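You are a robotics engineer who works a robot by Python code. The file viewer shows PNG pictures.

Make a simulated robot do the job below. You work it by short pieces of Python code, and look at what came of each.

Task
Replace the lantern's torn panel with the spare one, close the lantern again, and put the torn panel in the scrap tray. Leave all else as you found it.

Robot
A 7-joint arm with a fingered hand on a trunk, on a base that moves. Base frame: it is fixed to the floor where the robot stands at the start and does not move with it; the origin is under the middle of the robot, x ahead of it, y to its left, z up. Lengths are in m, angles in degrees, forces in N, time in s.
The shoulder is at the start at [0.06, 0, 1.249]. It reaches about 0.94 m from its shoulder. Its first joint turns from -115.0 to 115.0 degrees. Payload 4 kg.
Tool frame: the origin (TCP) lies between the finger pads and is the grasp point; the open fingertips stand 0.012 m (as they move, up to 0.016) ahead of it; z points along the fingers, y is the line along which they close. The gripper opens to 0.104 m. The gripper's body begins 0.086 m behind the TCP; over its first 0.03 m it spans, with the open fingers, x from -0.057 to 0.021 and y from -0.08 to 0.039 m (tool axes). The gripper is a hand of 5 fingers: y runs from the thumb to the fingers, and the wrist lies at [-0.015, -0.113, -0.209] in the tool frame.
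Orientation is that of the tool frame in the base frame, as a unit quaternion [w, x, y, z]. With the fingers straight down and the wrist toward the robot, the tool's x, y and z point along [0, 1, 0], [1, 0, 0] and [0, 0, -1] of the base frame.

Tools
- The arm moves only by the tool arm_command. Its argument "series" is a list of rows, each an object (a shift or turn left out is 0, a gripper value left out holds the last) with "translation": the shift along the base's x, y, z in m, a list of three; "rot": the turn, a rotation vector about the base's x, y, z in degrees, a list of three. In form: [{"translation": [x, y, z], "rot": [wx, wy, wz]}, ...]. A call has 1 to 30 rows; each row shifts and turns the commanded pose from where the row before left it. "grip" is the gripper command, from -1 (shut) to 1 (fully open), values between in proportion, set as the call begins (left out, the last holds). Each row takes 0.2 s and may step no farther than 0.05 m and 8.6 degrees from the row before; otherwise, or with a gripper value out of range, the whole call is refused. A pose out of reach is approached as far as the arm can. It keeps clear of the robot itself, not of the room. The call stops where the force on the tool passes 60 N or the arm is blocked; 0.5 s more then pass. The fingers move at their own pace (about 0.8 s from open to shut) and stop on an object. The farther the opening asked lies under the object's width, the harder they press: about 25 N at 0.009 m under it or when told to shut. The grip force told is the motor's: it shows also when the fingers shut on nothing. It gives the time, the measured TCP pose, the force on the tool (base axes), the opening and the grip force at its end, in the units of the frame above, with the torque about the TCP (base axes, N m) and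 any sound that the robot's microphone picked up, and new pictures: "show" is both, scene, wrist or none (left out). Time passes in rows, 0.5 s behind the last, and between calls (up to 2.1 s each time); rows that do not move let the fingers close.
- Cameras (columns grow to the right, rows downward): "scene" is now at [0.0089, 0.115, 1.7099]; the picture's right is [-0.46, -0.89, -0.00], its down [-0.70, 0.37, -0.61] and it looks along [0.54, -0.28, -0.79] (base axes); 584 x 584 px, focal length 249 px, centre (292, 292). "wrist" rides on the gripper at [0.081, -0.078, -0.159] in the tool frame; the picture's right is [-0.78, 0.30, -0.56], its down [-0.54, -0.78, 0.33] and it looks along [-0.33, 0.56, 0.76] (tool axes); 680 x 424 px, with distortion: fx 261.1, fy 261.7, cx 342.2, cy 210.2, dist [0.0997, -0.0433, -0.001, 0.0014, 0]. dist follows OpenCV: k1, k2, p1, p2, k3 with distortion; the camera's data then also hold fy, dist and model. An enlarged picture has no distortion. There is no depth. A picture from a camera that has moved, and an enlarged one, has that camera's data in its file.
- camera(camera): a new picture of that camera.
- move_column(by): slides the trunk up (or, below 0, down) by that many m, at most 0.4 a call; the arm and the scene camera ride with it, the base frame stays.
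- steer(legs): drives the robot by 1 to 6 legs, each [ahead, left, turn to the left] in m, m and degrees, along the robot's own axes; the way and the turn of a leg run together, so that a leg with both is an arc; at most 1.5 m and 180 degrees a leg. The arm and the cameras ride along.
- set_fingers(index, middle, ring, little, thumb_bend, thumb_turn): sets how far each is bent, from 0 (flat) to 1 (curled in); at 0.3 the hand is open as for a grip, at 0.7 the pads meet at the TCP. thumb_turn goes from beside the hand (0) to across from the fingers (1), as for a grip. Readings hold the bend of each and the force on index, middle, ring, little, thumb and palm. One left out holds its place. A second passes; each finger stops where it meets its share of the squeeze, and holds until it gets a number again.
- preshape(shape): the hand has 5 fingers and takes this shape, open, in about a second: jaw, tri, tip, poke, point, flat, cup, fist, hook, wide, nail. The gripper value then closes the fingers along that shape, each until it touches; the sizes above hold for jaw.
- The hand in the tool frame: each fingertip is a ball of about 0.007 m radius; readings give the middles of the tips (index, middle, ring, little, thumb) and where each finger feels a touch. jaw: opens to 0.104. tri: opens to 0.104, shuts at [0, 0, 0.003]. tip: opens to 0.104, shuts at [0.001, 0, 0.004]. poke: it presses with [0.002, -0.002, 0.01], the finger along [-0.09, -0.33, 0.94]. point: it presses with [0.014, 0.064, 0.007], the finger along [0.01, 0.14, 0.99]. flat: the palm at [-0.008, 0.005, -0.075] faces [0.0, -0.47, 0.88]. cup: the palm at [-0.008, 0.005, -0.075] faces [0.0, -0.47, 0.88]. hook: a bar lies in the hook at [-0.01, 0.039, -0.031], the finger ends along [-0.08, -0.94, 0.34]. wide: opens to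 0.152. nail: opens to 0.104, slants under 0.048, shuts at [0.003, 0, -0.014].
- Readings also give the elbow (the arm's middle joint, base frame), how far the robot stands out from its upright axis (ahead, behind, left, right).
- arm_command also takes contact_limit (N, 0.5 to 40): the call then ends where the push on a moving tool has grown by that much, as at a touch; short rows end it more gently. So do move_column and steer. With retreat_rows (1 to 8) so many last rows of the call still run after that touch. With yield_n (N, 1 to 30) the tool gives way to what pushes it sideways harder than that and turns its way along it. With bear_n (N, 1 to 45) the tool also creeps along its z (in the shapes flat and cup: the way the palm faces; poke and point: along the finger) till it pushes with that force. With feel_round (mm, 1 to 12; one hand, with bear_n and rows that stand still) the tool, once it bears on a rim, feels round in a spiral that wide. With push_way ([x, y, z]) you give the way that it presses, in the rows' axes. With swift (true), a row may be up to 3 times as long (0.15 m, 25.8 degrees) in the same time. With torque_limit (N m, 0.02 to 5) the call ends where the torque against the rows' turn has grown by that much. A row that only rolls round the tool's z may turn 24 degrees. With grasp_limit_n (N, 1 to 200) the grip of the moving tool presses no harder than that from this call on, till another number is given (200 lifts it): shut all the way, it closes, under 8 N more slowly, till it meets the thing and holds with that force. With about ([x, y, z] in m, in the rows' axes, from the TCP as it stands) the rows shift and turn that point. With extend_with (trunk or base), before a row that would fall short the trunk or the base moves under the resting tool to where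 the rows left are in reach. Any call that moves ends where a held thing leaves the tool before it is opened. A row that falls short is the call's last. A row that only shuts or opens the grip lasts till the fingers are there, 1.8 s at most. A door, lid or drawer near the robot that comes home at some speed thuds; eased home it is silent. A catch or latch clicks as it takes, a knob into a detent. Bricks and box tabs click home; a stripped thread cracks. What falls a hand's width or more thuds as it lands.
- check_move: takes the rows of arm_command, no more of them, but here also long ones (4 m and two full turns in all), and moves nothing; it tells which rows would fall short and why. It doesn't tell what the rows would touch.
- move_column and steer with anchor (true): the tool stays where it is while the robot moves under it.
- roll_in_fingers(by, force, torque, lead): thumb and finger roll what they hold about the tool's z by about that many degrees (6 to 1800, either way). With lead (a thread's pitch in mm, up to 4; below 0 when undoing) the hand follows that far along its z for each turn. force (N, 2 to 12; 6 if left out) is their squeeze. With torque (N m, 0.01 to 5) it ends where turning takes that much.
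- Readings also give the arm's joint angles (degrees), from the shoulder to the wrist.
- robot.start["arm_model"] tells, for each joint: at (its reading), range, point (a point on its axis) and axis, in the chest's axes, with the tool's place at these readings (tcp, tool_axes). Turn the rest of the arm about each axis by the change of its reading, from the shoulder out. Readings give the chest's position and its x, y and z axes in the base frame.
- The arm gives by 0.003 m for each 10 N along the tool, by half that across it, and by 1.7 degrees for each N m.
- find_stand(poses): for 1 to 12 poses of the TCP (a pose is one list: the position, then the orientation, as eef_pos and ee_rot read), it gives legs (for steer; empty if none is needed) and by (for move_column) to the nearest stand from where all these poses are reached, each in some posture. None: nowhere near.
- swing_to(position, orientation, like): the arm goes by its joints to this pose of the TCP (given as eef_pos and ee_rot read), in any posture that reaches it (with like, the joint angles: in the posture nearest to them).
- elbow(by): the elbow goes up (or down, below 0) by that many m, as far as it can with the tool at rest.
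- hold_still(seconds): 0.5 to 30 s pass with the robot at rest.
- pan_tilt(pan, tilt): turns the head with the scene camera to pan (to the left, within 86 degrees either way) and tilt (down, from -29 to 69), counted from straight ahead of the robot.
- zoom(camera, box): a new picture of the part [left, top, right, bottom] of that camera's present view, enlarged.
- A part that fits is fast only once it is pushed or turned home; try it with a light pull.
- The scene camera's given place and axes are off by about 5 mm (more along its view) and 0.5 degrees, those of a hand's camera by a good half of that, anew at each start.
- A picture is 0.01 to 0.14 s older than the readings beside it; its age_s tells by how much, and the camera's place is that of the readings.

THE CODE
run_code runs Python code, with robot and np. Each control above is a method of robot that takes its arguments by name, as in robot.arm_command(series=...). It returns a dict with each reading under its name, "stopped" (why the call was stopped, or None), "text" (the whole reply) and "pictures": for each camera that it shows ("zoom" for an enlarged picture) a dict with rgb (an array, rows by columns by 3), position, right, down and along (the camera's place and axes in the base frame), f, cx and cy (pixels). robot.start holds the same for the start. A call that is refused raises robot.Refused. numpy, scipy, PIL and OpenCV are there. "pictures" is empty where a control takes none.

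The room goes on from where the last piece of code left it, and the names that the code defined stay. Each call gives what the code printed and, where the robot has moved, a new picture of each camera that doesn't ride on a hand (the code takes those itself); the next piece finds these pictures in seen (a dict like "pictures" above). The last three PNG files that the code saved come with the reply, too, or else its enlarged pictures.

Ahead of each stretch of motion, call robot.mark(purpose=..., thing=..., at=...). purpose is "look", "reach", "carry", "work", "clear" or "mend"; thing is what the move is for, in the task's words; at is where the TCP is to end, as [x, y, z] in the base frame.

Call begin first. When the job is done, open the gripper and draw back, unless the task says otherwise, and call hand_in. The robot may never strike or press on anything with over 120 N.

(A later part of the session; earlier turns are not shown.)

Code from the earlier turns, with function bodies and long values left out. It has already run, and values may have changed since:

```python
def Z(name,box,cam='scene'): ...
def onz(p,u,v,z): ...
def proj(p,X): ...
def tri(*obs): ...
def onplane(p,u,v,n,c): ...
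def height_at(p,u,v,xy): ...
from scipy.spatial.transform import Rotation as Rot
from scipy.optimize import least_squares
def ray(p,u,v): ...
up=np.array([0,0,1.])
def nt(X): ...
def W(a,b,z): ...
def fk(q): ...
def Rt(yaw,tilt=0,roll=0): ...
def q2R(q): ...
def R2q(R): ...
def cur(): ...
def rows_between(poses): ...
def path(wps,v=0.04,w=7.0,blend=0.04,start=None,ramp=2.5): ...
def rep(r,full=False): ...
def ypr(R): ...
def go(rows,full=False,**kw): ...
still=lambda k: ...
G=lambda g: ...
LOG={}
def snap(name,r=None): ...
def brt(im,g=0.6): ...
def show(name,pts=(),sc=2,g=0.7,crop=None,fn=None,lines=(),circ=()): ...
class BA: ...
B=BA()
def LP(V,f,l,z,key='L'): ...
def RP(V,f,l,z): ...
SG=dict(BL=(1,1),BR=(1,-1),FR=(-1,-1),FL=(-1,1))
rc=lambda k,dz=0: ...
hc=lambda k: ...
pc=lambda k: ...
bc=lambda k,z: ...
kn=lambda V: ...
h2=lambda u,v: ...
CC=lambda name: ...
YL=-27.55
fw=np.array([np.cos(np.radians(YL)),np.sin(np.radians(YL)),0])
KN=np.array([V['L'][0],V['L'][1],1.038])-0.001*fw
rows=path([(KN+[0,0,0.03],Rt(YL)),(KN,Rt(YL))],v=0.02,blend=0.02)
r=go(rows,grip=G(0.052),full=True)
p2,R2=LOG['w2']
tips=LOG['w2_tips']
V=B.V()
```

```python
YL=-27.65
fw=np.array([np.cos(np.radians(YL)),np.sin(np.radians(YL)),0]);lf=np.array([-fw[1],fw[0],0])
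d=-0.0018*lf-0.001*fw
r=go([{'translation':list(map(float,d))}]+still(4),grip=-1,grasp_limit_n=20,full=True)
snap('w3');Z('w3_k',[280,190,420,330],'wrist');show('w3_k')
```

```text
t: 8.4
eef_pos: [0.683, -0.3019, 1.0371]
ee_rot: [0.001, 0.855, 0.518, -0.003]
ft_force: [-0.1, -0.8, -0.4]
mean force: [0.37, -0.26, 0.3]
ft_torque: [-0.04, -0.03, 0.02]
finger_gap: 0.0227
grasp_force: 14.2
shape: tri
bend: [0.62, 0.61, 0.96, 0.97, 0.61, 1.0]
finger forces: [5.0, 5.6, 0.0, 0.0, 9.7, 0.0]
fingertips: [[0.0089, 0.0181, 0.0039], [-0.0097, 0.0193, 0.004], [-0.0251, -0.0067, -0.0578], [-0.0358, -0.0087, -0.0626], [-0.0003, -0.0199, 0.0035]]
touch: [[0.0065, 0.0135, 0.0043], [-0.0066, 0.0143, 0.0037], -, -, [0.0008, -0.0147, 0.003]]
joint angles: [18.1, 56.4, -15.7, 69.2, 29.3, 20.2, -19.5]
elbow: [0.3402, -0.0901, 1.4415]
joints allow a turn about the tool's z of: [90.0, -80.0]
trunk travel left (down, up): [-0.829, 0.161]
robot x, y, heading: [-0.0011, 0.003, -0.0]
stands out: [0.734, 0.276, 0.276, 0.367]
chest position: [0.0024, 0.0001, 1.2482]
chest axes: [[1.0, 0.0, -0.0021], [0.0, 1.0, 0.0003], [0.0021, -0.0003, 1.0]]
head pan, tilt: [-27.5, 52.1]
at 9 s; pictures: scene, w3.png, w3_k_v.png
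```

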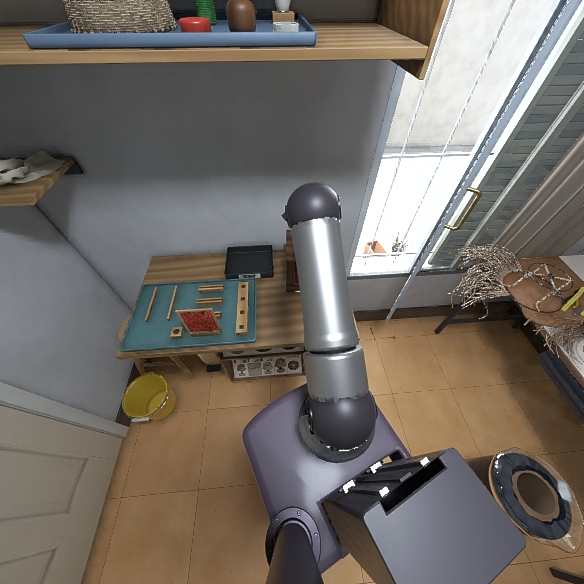

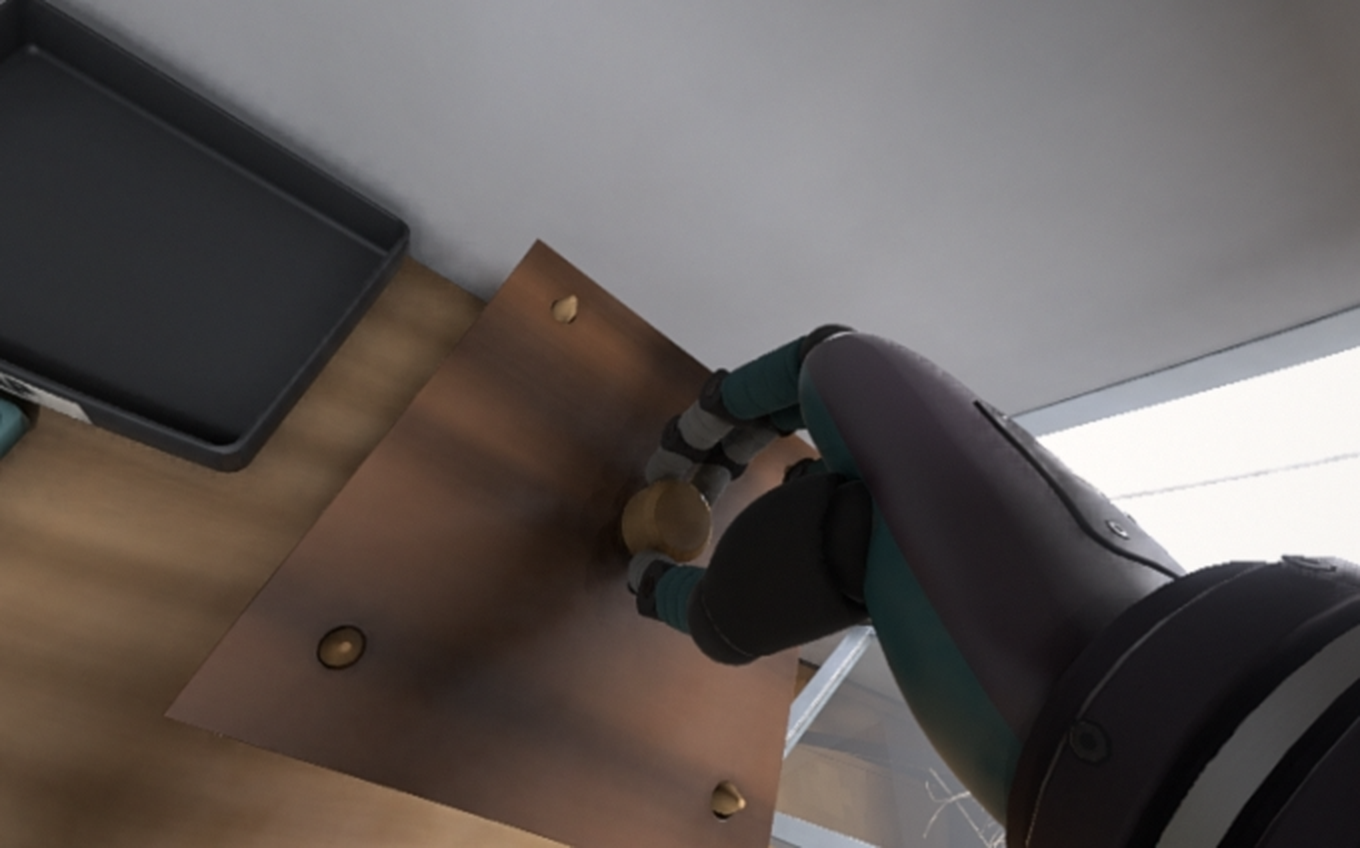

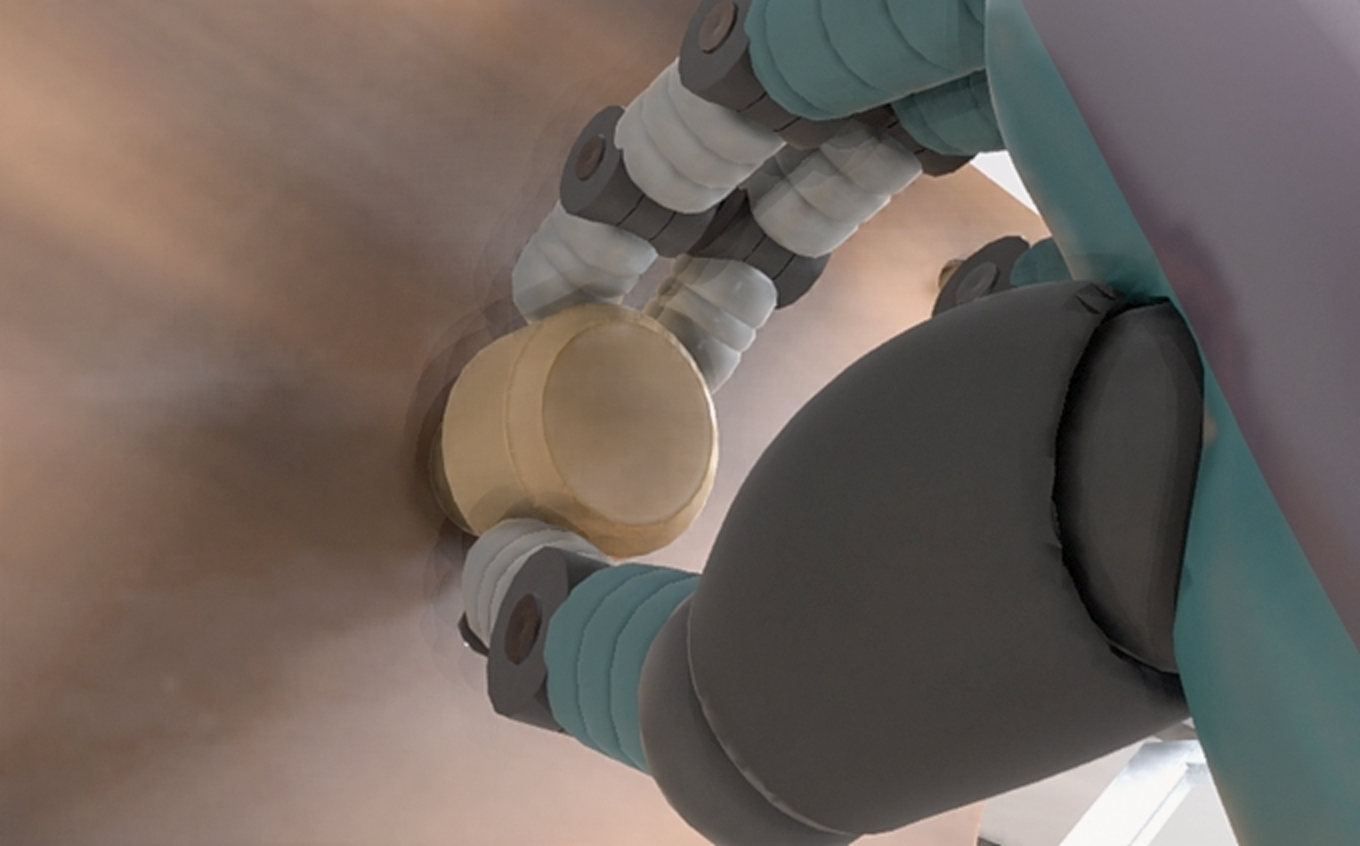

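```python
Z('w3_BL',[220,105,340,180],'wrist'); Z('w3_FL',[75,295,195,370],'wrist'); Z('w3_FR',[300,348,420,423],'wrist')
GR_ROOF=cur()
PARK=W(0.53,0.06,0.83)
robot.mark(purpose='carry',thing="lantern's roof",at=list(map(float,PARK)))
r=go([{'translation':[0,0,z]} for z in (0.002,0.004,0.005,0.005,0.005,0.005,0.005,0.005)],contact_limit=12,full=True)
snap('w4')
```

```text
t: 10.7
eef_pos: [0.6817, -0.3019, 1.0742]
ee_rot: [0.001, 0.855, 0.518, -0.003]
ft_force: [-0.6, 1.2, -2.4]
ft_torque: [0.0, -0.04, 0.04]
finger_gap: 0.0219
grasp_force: 20.0
shape: tri
bend: [0.62, 0.61, 1.0, 1.0, 0.6, 1.0]
finger forces: [9.2, 9.8, 0.0, 0.1, 17.7, 0.1]
fingertips: [[0.0089, 0.0167, 0.0043], [-0.0087, 0.0177, 0.0039], [-0.0248, -0.0051, -0.0658], [-0.0376, -0.0049, -0.0713], [0.0002, -0.0187, 0.0017]]
touch: [[0.0074, 0.0132, 0.0033], [-0.0066, 0.0155, 0.0037], -, -, [-0.0013, -0.0137, 0.0011]]
joint angles: [17.1, 53.0, -17.5, 69.1, 28.1, 23.9, -17.9]
elbow: [0.3256, -0.0845, 1.4583]
joints allow a turn about the tool's z of: [90.0, -80.0]
trunk travel left (down, up): [-0.829, 0.161]
robot x, y, heading: [-0.0011, 0.003, -0.0]
stands out: [0.733, 0.276, 0.276, 0.367]
chest position: [0.0025, 0.0001, 1.2482]
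chest axes: [[1.0, 0.0, -0.0022], [0.0, 1.0, 0.0003], [0.0022, -0.0003, 1.0]]
head pan, tilt: [-27.5, 52.1]
at 11 s; pictures: scene, w4.png
```

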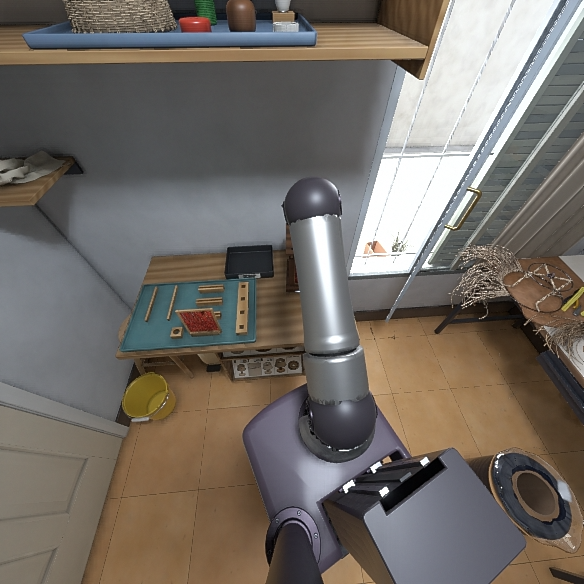

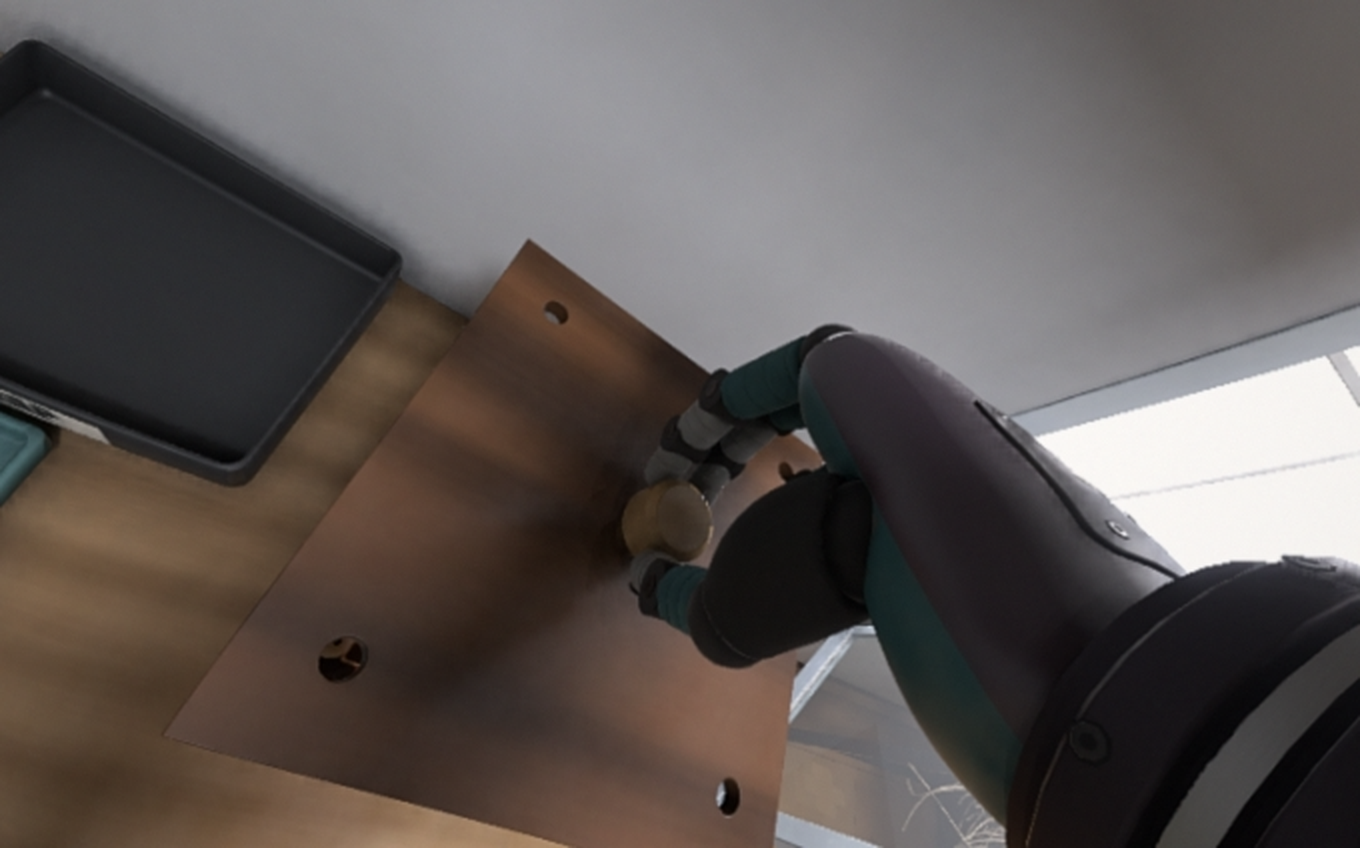

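```python
Z('w4_BL',[220,105,340,180],'wrist'); Z('w4_FL',[75,303,195,378],'wrist'); Z('w4_FR',[300,348,420,423],'wrist')
for k in ('w4_BL','w4_FL','w4_FR'): show(k)
```

```text
at 11 s; pictures: w4_BL_v.png, w4_FL_v.png, w4_FR_v.png
```

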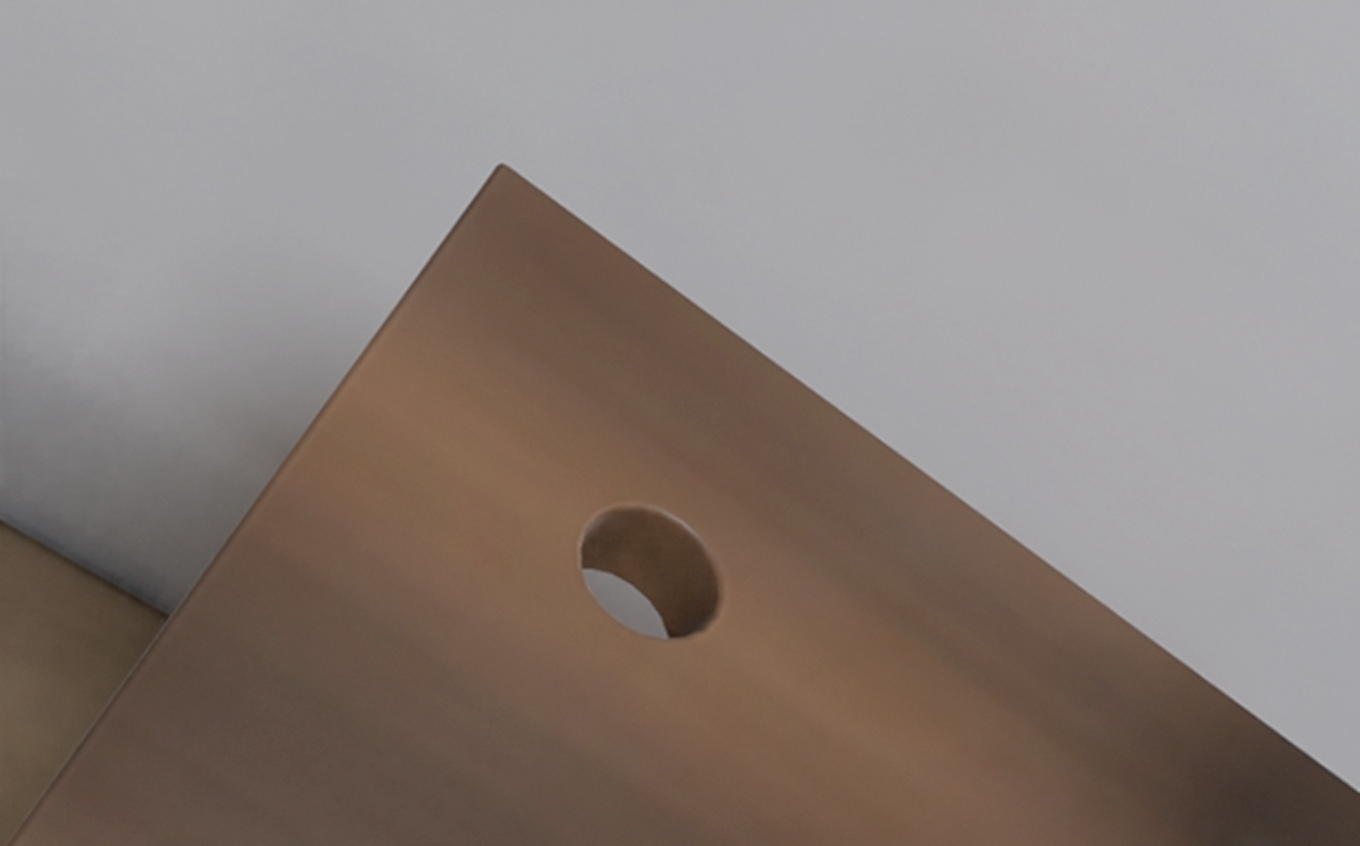

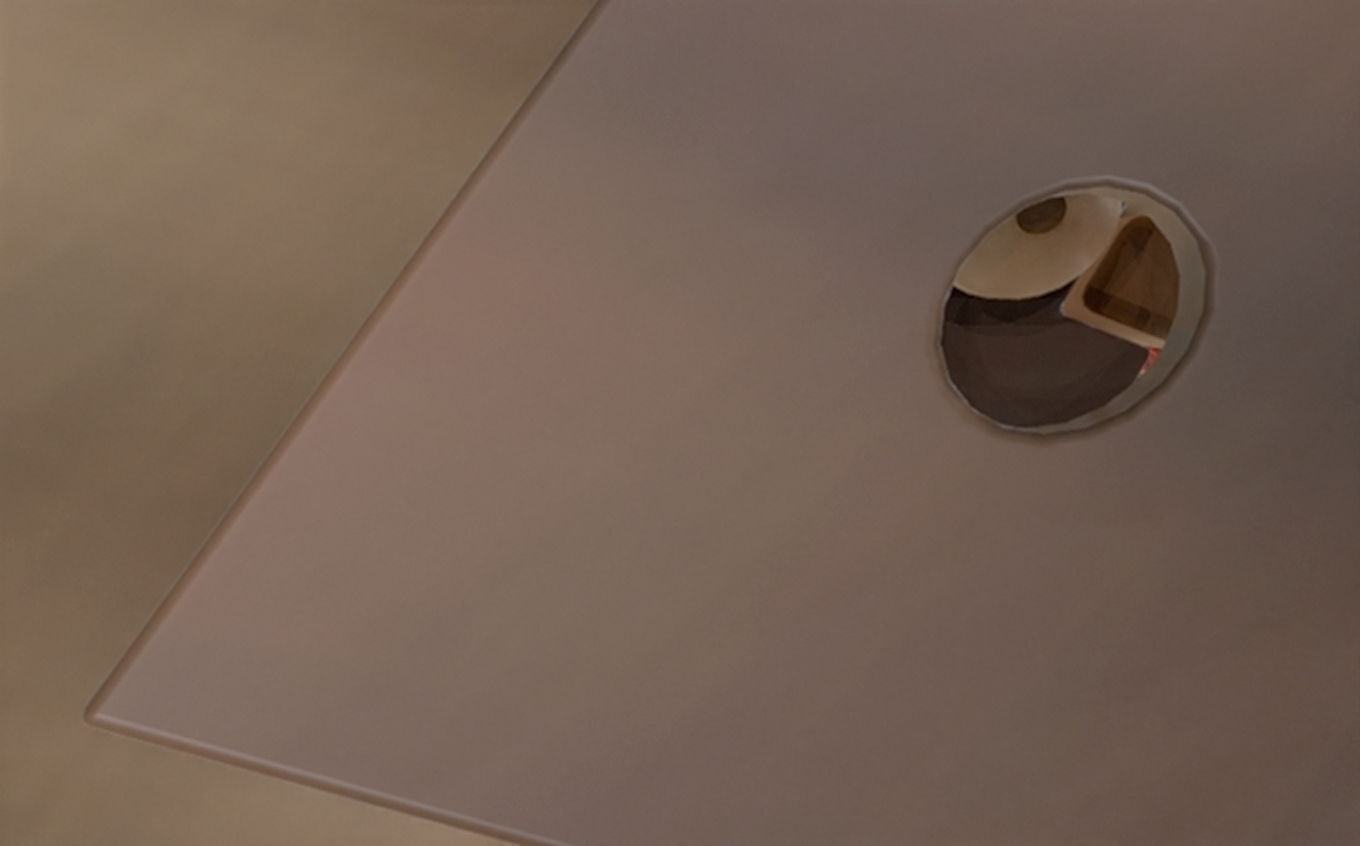

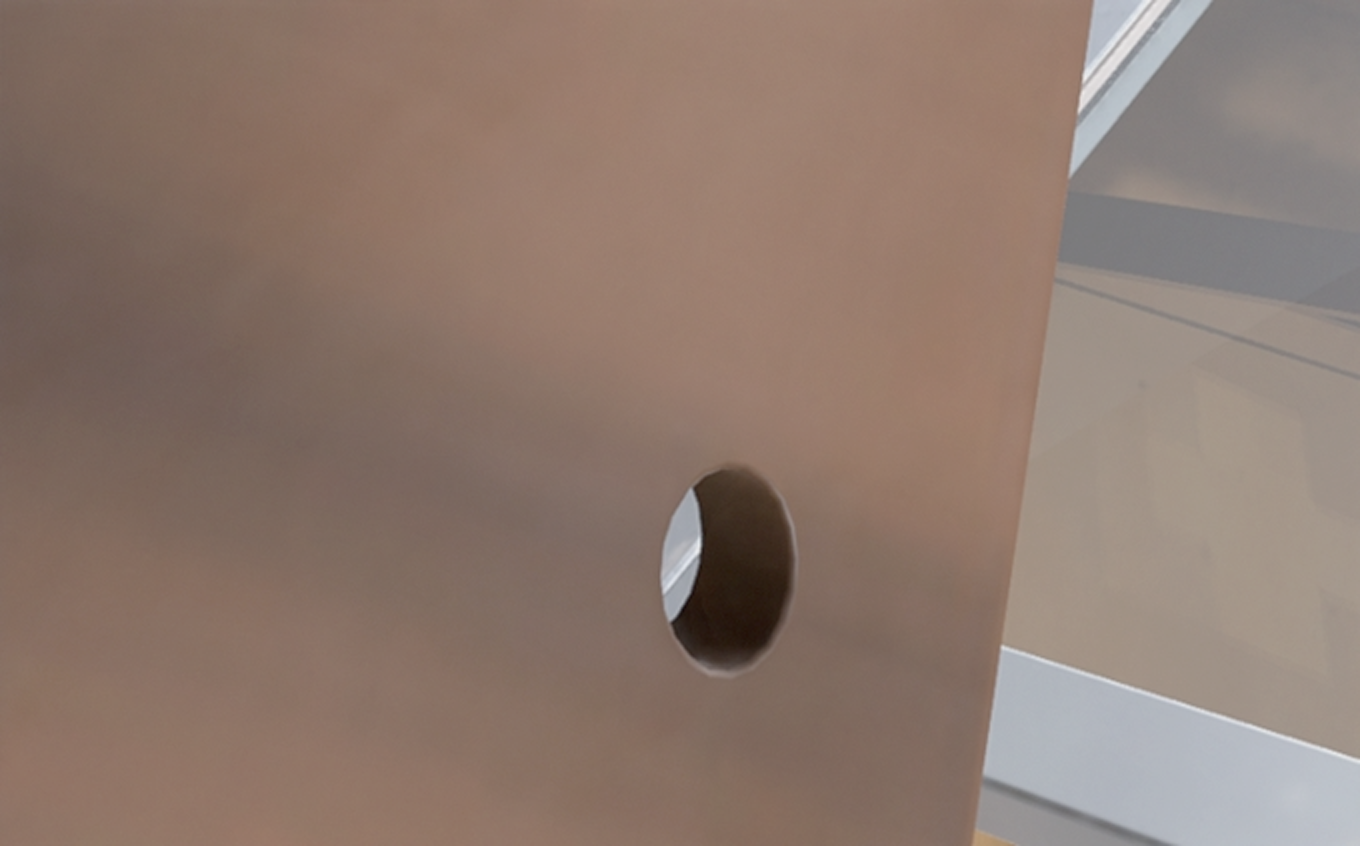

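```python
def camn(name):
    V=dict(B.V());V.pop('v_'+name.split('_')[0],None);return B.cam(name,V)
def fitpose(pts,lns,x0,prior=None):
    """pose [x,y,z,yaw,tilt,roll] of an object (axes fwd,left,up) from points and lines"""
    cams={nm:camn(nm) for nm in set([p[0] for p in pts]+[l[0] for l in lns])}
    def T(x,X): return x[:3]+Rot.from_euler('ZYX',[x[3],-x[4],x[5]],degrees=True).apply(X)
    def res(x):
        o=[proj(cams[nm],T(x,X))-np.array(uv) for nm,uv,X in pts]
        for nm,uvs,A,Bq in lns:
            a,b=proj(cams[nm],T(x,A)),proj(cams[nm],T(x,Bq));d=(b-a)/np.linalg.norm(b-a);o.append((np.array(uvs)-a)@np.array([-d[1],d[0]]))
        if prior is not None:o.append((x-x0)/np.array(prior))
        return np.concatenate(o)
    x0=np.array(x0,float);r=least_squares(res,x0,x_scale='jac',loss='soft_l1',f_scale=1.5)
    sd=np.sqrt(np.diag(np.linalg.pinv(r.jac.T@r.jac)))
    print('pose',r.x,'sd',sd,'res',r.fun.round(1) if len(r.fun)<40 else np.sqrt((r.fun**2).mean()));return r.x
V=B.V();aa,bb=V['a'],V['b']
rcL=lambda k:np.array([SG[k][0]*aa,SG[k][1]*aa,0]);hcL=lambda k:np.array([SG[k][0]*bb,SG[k][1]*bb,0])
x4=fitpose([('w4_BL',h2(501,162),rcL('BL')),('w4_FL',h2(82,720),rcL('FL')),('w4_BL',h2(651,571),hcL('BL')),('w4_FL',h2(1074,309),hcL('FL')),('w4_FR',h2(729,570),hcL('FR'))],
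 [('w4_FR',[h2(1093,0),h2(973,840)],rcL('FR'),rcL('BR')),('w4_BL',[h2(1358,792)],rcL('BL'),rcL('BR'))],[0.683,-0.302,1.05,-27.6,0,0])
print(cur()[0],ypr(cur()[1]))
print('mat right edge',[nt(onz(CC('a_all'),u,v,V['zt']+0.01)) for u,v in [(327,386),(327,244)]],'table',[nt(onz(CC('a_all'),u,v,V['zt'])) for u,v in [(12,418),(559,379)]])
print('lantern base',nt(bc('FL','zt')(V)),nt(bc('FR','zt')(V)))
```

```text
pose [  0.6834  -0.3009   1.0503 -25.9172  -1.0703   0.9855] sd [0.0001 0.     0.0001 0.031  0.1216 0.111 ] res [ 0.5 -0.  -0.3  0.1 -0.3  0.5  0.2 -0.1 -0.3 -0.4 -0.3 -0.1  0.1]
[ 0.6817 -0.3019  1.0742] [-27.58  -0.08  -0.35]
mat right edge [array([0.417 , 0.2234, 0.814 ]), array([0.7467, 0.2295, 0.814 ])] table [array([0.3998, 0.7605, 0.804 ]), array([ 0.4066, -0.1895,  0.804 ])]
lantern base [0.6621 0.0904 0.804 ] [ 0.6465 -0.0975  0.804 ]
at 11 s; pictures: none, as the robot has not moved
```

```python
p,R=cur()
Rp=Rt(YL,0.7,-0.9)
rows=path([(p+[0,0,0.02],R),(W(0.525,0.06,1.094),Rp),(W(0.525,0.06,0.852),Rp)],v=0.04,blend=0.04)
print(len(rows))
r=go(rows)
r=go([{'translation':[0,0,-0.004]}]*3+[{'translation':[0,0,-0.002]}]*5,contact_limit=3,full=True)
snap('w5')
```

```text
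14
{'t': 14.0, 'eef_pos': [0.5081, -0.1487, 0.8519], 'ft_force': [-0.2, 0.5, -1.9], 'ft_torque': [0.01, -0.02, -0.02], 'finger_gap': 0.0219, 'grasp_force': 20.5, 'finger forces': [8.5, 9.7, 0.0, 0.0, 17.0, 0.0], 'stopped': None} ypr [-27.58   0.51  -0.71]
t: 15.8
eef_pos: [0.5084, -0.1497, 0.8365]
ee_rot: [0.007, 0.856, 0.517, -0.003]
ft_force: [-1.2, -0.2, -0.4]
ft_torque: [-0.03, -0.01, 0.0]
finger_gap: 0.0217
grasp_force: 19.8
shape: tri
bend: [0.63, 0.62, 1.0, 1.0, 0.6, 1.0]
finger forces: [8.9, 10.6, 0.1, 0.1, 17.7, 0.0]
fingertips: [[0.0088, 0.0162, 0.003], [-0.0093, 0.0186, 0.0032], [-0.0248, -0.0051, -0.0658], [-0.0376, -0.0049, -0.0713], [0.0002, -0.0187, 0.0017]]
touch: [[0.0076, 0.013, 0.0035], [-0.0069, 0.0138, 0.0029], -, -, [-0.0013, -0.014, 0.0032]]
joint angles: [20.8, 65.6, 3.8, 108.7, 15.7, -32.8, -9.2]
elbow: [0.3602, -0.1128, 1.3939]
joints allow a turn about the tool's z of: [330.0, -50.0]
trunk travel left (down, up): [-0.829, 0.161]
robot x, y, heading: [-0.0011, 0.003, -0.0]
stands out: [0.557, 0.276, 0.276, 0.276]
chest position: [0.0019, -0.0002, 1.249]
chest axes: [[1.0, 0.0, -0.0017], [0.0, 1.0, 0.0001], [0.0017, -0.0001, 1.0]]
head pan, tilt: [-27.5, 52.1]
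stopped in row 7: the force on the tool changed by as much as was asked; the commanded pose now lies on the row's line, as far along as the tool got
at 16 s; pictures: scene, w5.png
```

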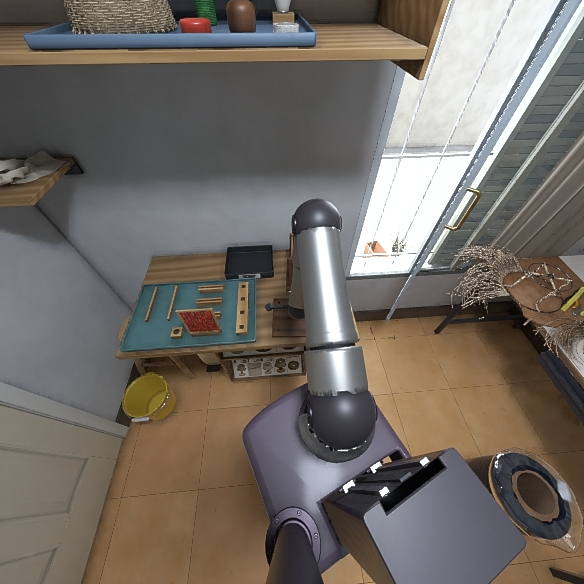

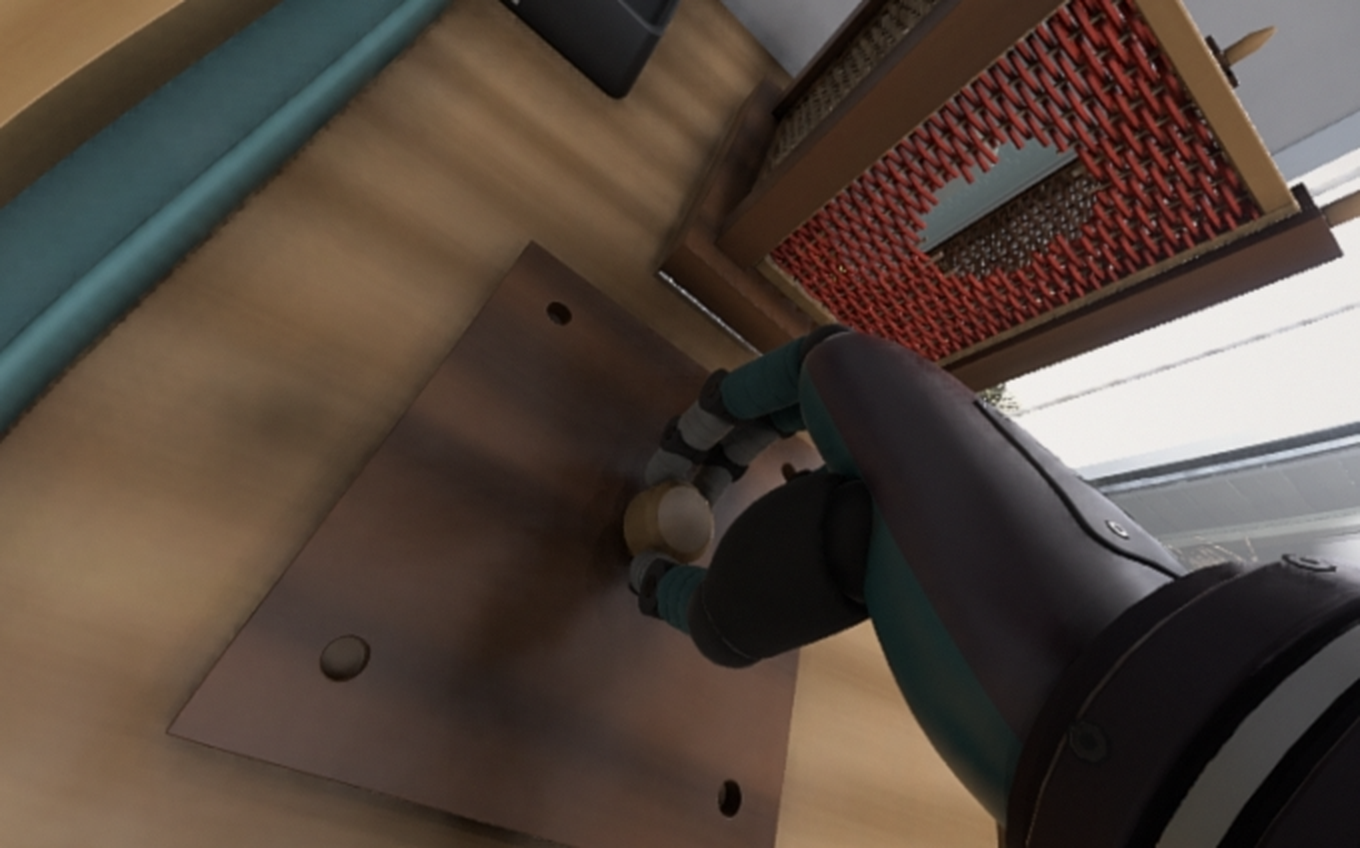

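```python
GR_PARK=cur()
Z('w5_top',[540,0,680,150],'wrist');Z('w5_bot',[320,80,440,200],'wrist');Z('w5_all',[320,0,680,210],'wrist')
for k in ('w5_top','w5_bot','w5_all'):
    cm=CC(k);V=B.V()
    show(k,[proj(cm,f(q)(V))-0.5 for f in (pc,lambda q:bc(q,'zb'),lambda q:bc(q,'zt')) for q in SG])
```

```text
at 16 s; pictures: w5_top_v.png, w5_bot_v.png, w5_all_v.png
```

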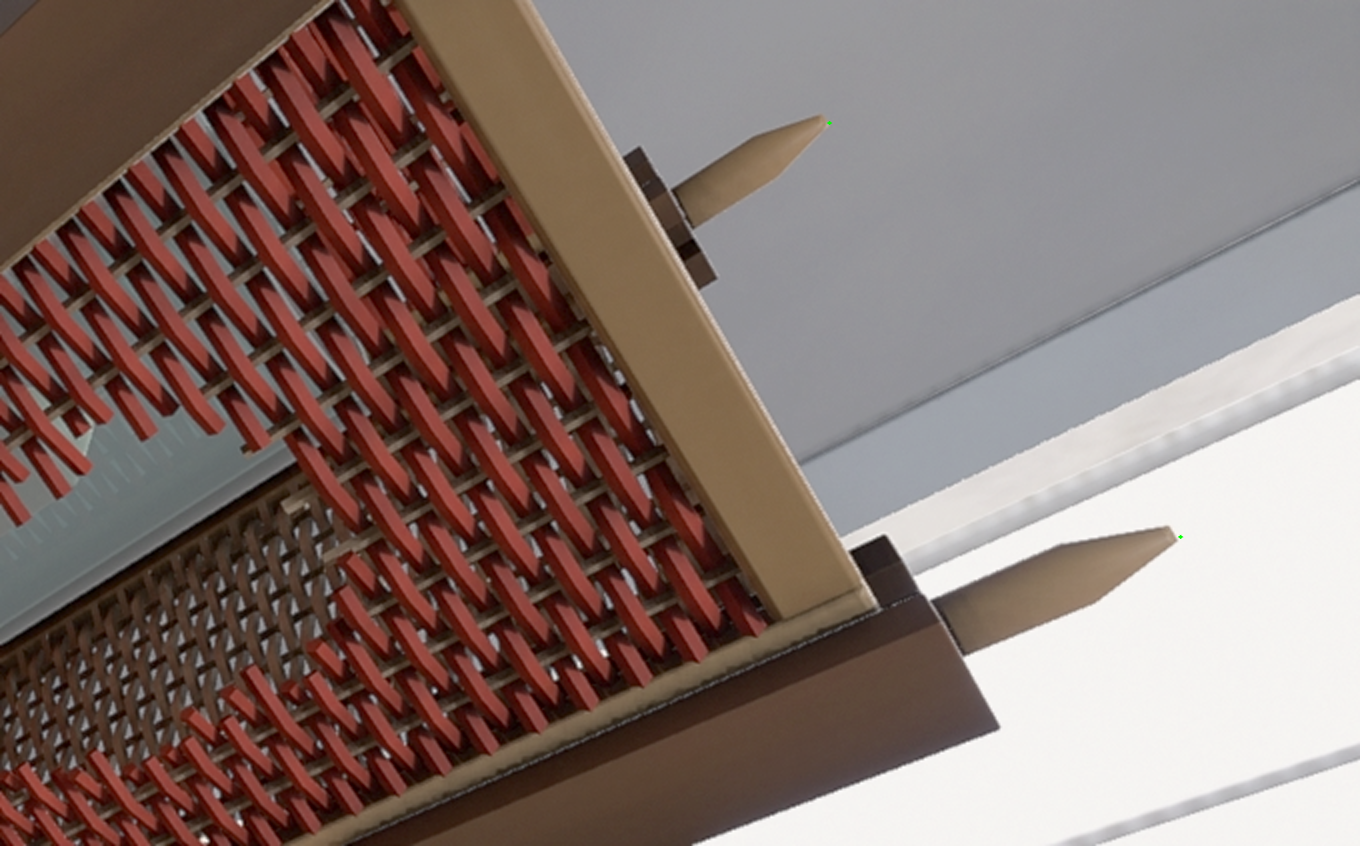

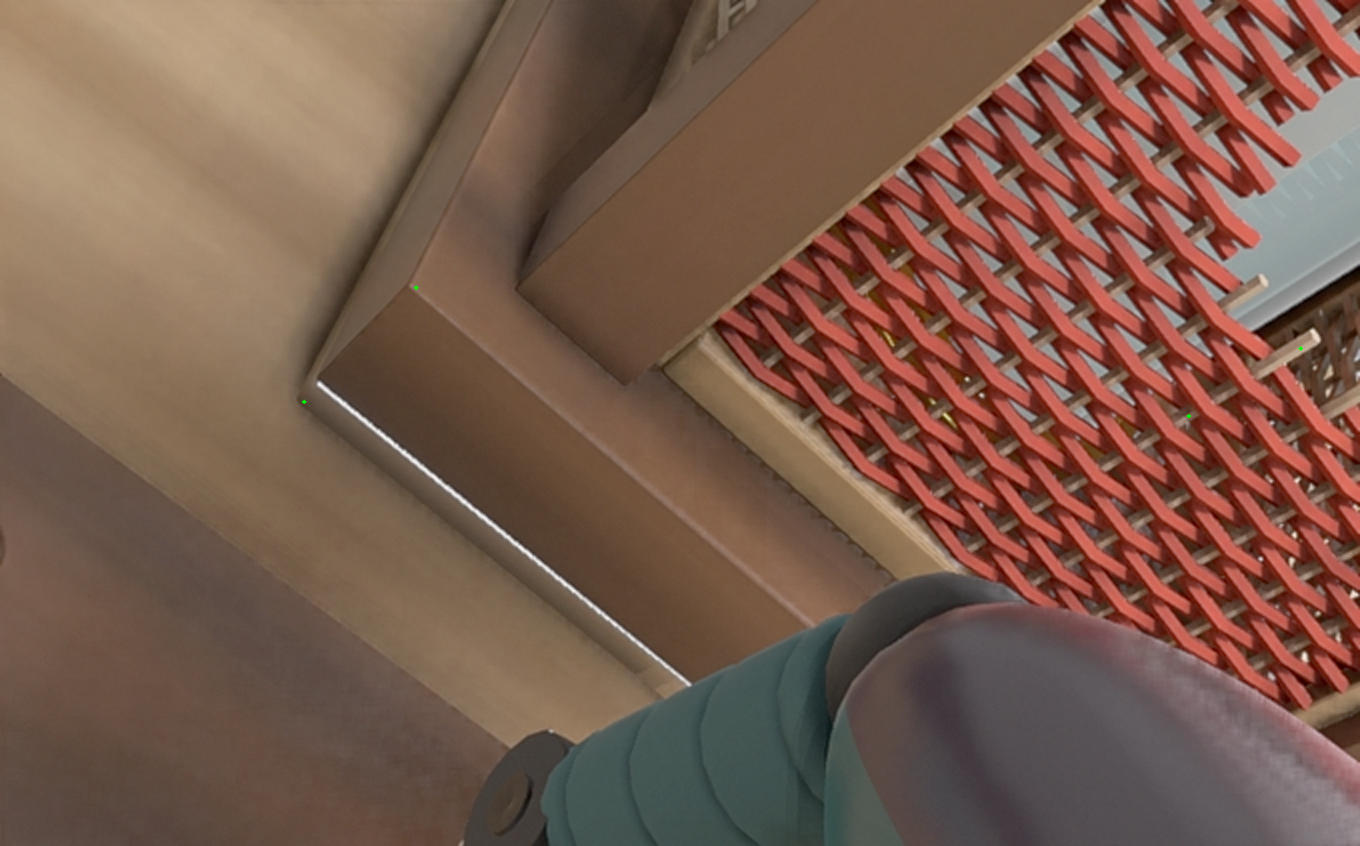

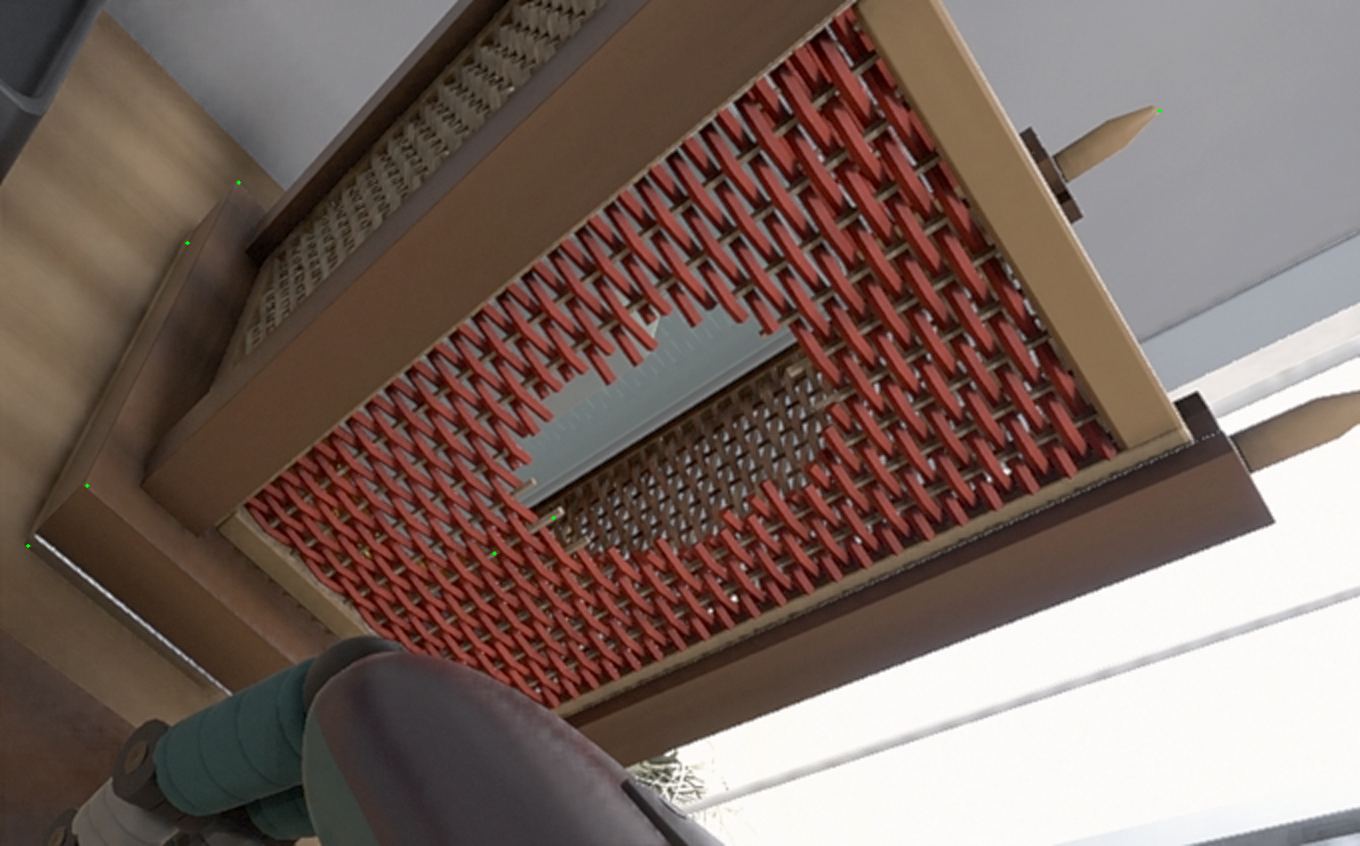

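```python
B.pt('w5_top',h2(824,120),pc('BR'),1.5);B.pt('w5_top',h2(1174,533),pc('FR'),1.5)
B.pt('w5_bot',h2(413,287),bc('FL','zb'),1.5)
B.add('ph',0.011);B.add('zp',1.003)
post=lambda k,sf,sl,z:(lambda V:LP(V,SG[k][0]*V['b']+sf*V['ph'],SG[k][1]*V['b']+sl*V['ph'],V[z]))
B.pt('w5_bot',h2(517,288),post('FL',-1,1,'zb'),1.5);B.pt('w5_bot',h2(626,386),post('FL',-1,-1,'zb'),1.5)
B.pt('w5_top',h2(1001,727),post('FR',-1,-1,'zp'),1.5);B.pt('w5_top',h2(886,535),post('FR',1,1,'zp'),1.5)
B.pt('w0_lan',(237,268),post('FR',-1,-1,'zb'),1.5);B.pt('w0_lan',(215,237),post('FR',-1,1,'zb'),1.5)
B.pt('a_lan',(377,417),post('FR',-1,-1,'zb'),1.5);B.pt('a_lan',(349,417),post('FR',-1,1,'zb'),1.5)
B.solve(1.8);B.pr('dw','ds','L','zr','zt','zb','zp','ph','b','v_w1','v_w2','v_w5')
def toL(X):
    V=B.V();x,y,a=V['L'];a=np.radians(a);d=X-np.array([x,y,0]);return np.array([d[0]*np.cos(a)+d[1]*np.sin(a),-d[0]*np.sin(a)+d[1]*np.cos(a),X[2]])
def onL(name,uv,axis,val):
    V=B.V();O=LP(V,0,0,0);e=[LP(V,1,0,0)-O,LP(V,0,1,0)-O,up][axis]
    return toL(onplane(CC(name),*uv,e,O@e+val))
for uv in [(530,0),(860,585),(395,0),(780,618),(877,610)]: print(uv,onL('w5_top',h2(*uv),0,-0.0727))
for uv in [(665,368),(700,337),(890,580)]: print(uv,onL('w5_bot',h2(*uv),0,-0.0727),onL('w5_bot',h2(*uv),2,B.V()['zb']))
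```

```text
cost 29.100732452891805 185
w1_fing tip [317. 311.] [16.5  6.6]
w2_k tip [302.  94.] [-3.9 -5.6]
dw [ 0.0029 -0.0033  0.001   0.025  -0.0569 -0.1097] +- [0.0006 0.0006 0.0016 0.0791 0.0804 0.0899]
ds [-0.0028 -0.0012 -0.0012 -0.1575 -0.2793 -0.4586] +- [0.0029 0.0026 0.0027 0.154  0.1658 0.1397]
L [  0.6849  -0.3015 -27.6826] +- [0.0004 0.0009 0.1155]
zr 1.0122 +- 0.0013
zt 0.804 +- 0.0017
zb 0.833 +- 0.0014
zp 1.0019 +- 0.0013
ph 0.0106 +- 0.0002
b 0.0697 +- 0.0001
v_w1 [ 0.0005 -0.     -0.0001 -0.0032  0.0367 -0.0722] +- [0.0004 0.0003 0.0003 0.0615 0.0676 0.0618]
v_w2 [-0.0007 -0.0001  0.0003  0.0465 -0.0596 -0.0111] +- [0.0004 0.0003 0.0003 0.0627 0.0741 0.0571]
v_w5 [ 0.0002  0.0001 -0.     -0.0151  0.0342  0.0393] +- [0.0004 0.0004 0.0004 0.068  0.0697 0.0671]
(530, 0) [-0.0727  0.041   0.998 ]
(860, 585) [-0.0727 -0.0541  0.9975]
(395, 0) [-0.0727  0.0509  0.9894]
(780, 618) [-0.0727 -0.0536  0.9898]
(877, 610) [-0.0727 -0.0592  0.9977]
(665, 368) [-0.0727  0.0549  0.8344] [-0.0707  0.0542  0.833 ]
(700, 337) [-0.0727  0.0552  0.8423] [-0.0588  0.0503  0.833 ]
(890, 580) [-0.0727  0.0041  0.8328] [-0.0731  0.0043  0.833 ]
at 16 s; pictures: none, as the robot has not moved
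```

```python
V=B.V();YL=float(V['L'][2])
fw=np.array([np.cos(np.radians(YL)),np.sin(np.radians(YL)),0]);lf=np.array([-fw[1],fw[0],0])
PAN=LP(V,-V['b'],0,0.9972)
p,R=cur()
robot.mark(purpose='clear',thing="lantern's roof",at=list(map(float,p+[0,0,0.05])))
r=go(still(1),grip=G(0.046))
robot.mark(purpose='reach',thing="torn panel",at=list(map(float,PAN)))
p,R=cur()
rows=path([(p+[0,0,0.08],Rt(YL)),(LP(V,-0.15,0.035,1.06),Rt(YL)),(PAN+[0,0,0.045],Rt(YL))],v=0.04,blend=0.04)
print(len(rows))
r=go(rows,full=True)
snap('w6')
```

```text
{'t': 17.3, 'eef_pos': [0.5083, -0.1494, 0.8367], 'ft_force': [-0.5, -0.1, -0.1], 'ft_torque': [0.0, 0.0, 0.02], 'finger_gap': 0.0474, 'grasp_force': 0.1, 'finger forces': [0.0, 0.0, 0.0, 0.0, 0.0, 0.0], 'stopped': None} ypr [-27.74   0.51  -0.71]
10
t: 19.9
eef_pos: [0.621, -0.2685, 1.0423]
ee_rot: [0.002, 0.856, 0.517, -0.003]
ft_force: [0.3, 1.0, 0.3]
ft_torque: [0.0, -0.01, 0.02]
finger_gap: 0.0474
grasp_force: 0.0
shape: tri
bend: [0.52, 0.52, 0.95, 0.96, 0.5, 1.0]
finger forces: [0.1, 0.1, 0.0, 0.0, 0.0, 0.0]
fingertips: [[0.0088, 0.03, 0.0036], [-0.0084, 0.0304, 0.0035], [-0.0257, -0.0075, -0.0563], [-0.0367, -0.0076, -0.0623], [0.0003, -0.0318, 0.0027]]
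joint angles: [21.7, 46.3, -7.3, 87.0, 19.8, 10.2, -15.7]
elbow: [0.295, -0.0931, 1.492]
joints allow a turn about the tool's z of: [130.0, -120.0]
trunk travel left (down, up): [-0.829, 0.161]
robot x, y, heading: [-0.0011, 0.003, -0.0]
stands out: [0.68, 0.276, 0.276, 0.335]
chest position: [0.002, -0.0003, 1.2491]
chest axes: [[1.0, 0.0, -0.0017], [0.0, 1.0, 0.0002], [0.0017, -0.0002, 1.0]]
head pan, tilt: [-27.5, 52.1]
at 20 s; pictures: scene, w6.png
```

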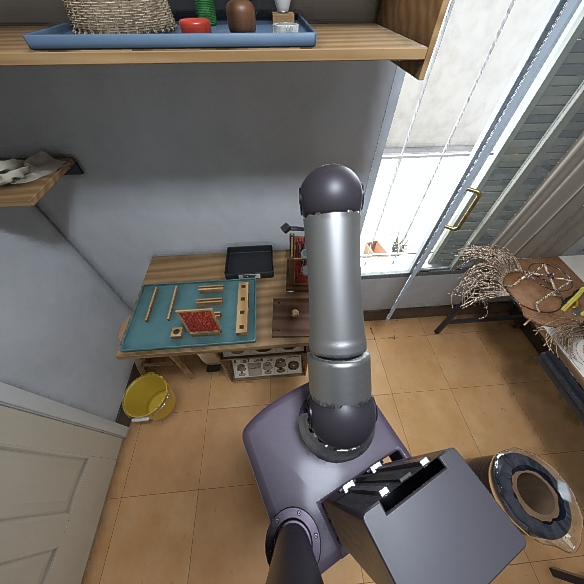

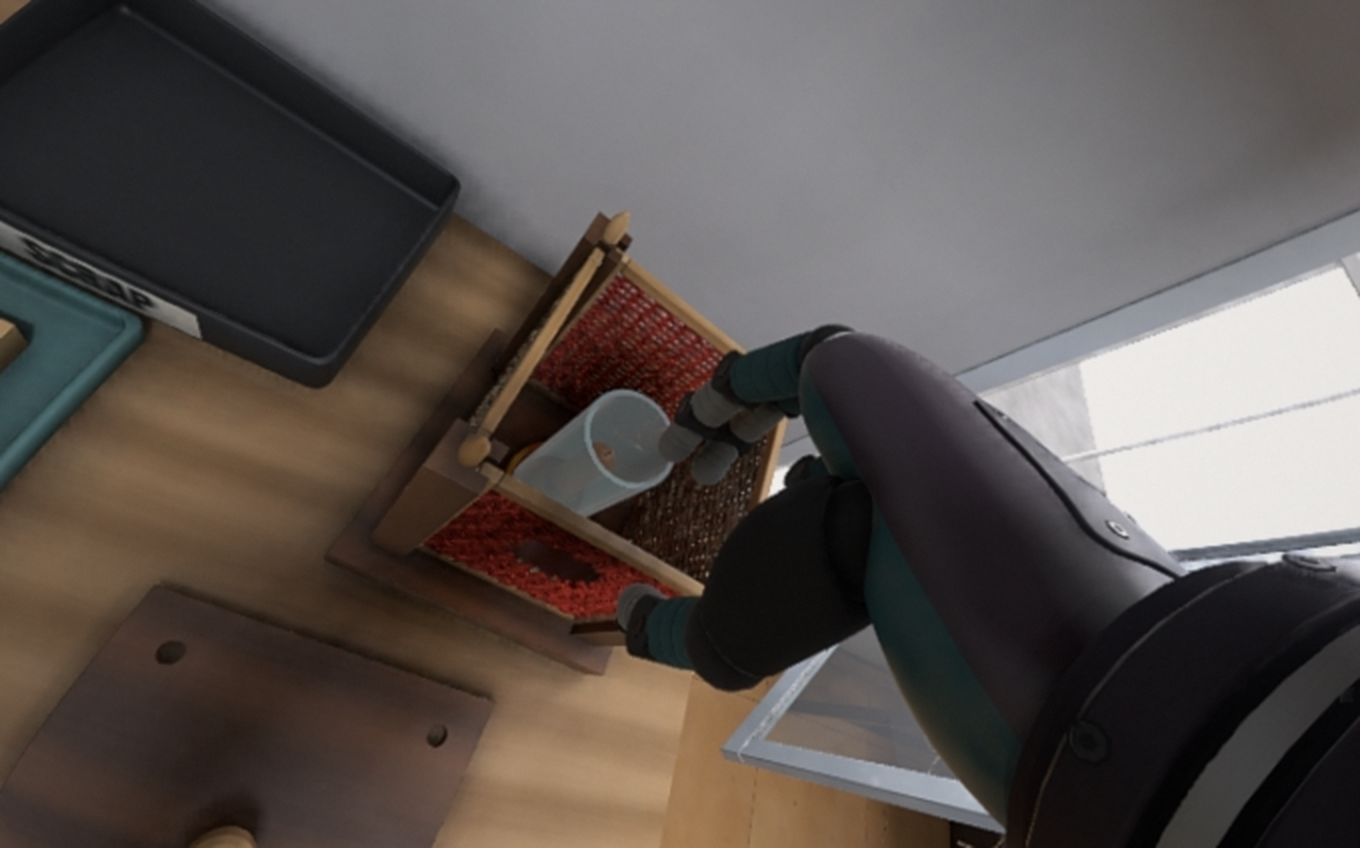

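```python
Z('w6_FL',[205,195,305,258],'wrist');Z('w6_rail',[220,205,370,315],'wrist');Z('w6_BL',[265,95,365,158],'wrist')
V=B.V()
def postlines(cm,V):
    L=[]
    for k in SG:
        q=[proj(cm,post(k,a,b,'zp')(V))-0.5 for a,b in [(1,1),(1,-1),(-1,-1),(-1,1)]]
        L+=[(q[i],q[(i+1)%4]) for i in range(4)]
    return L
for k in ('w6_FL','w6_rail','w6_BL'):
    cm=CC(k)
    show(k,[proj(cm,f(q)(V))-0.5 for f in (pc,) for q in SG]+[proj(cm,post(q,a,b,'zp')(V))-0.5 for q in SG for a in (1,-1) for b in (1,-1)])
```

```text
at 20 s; pictures: w6_FL_v.png, w6_rail_v.png, w6_BL_v.png
```

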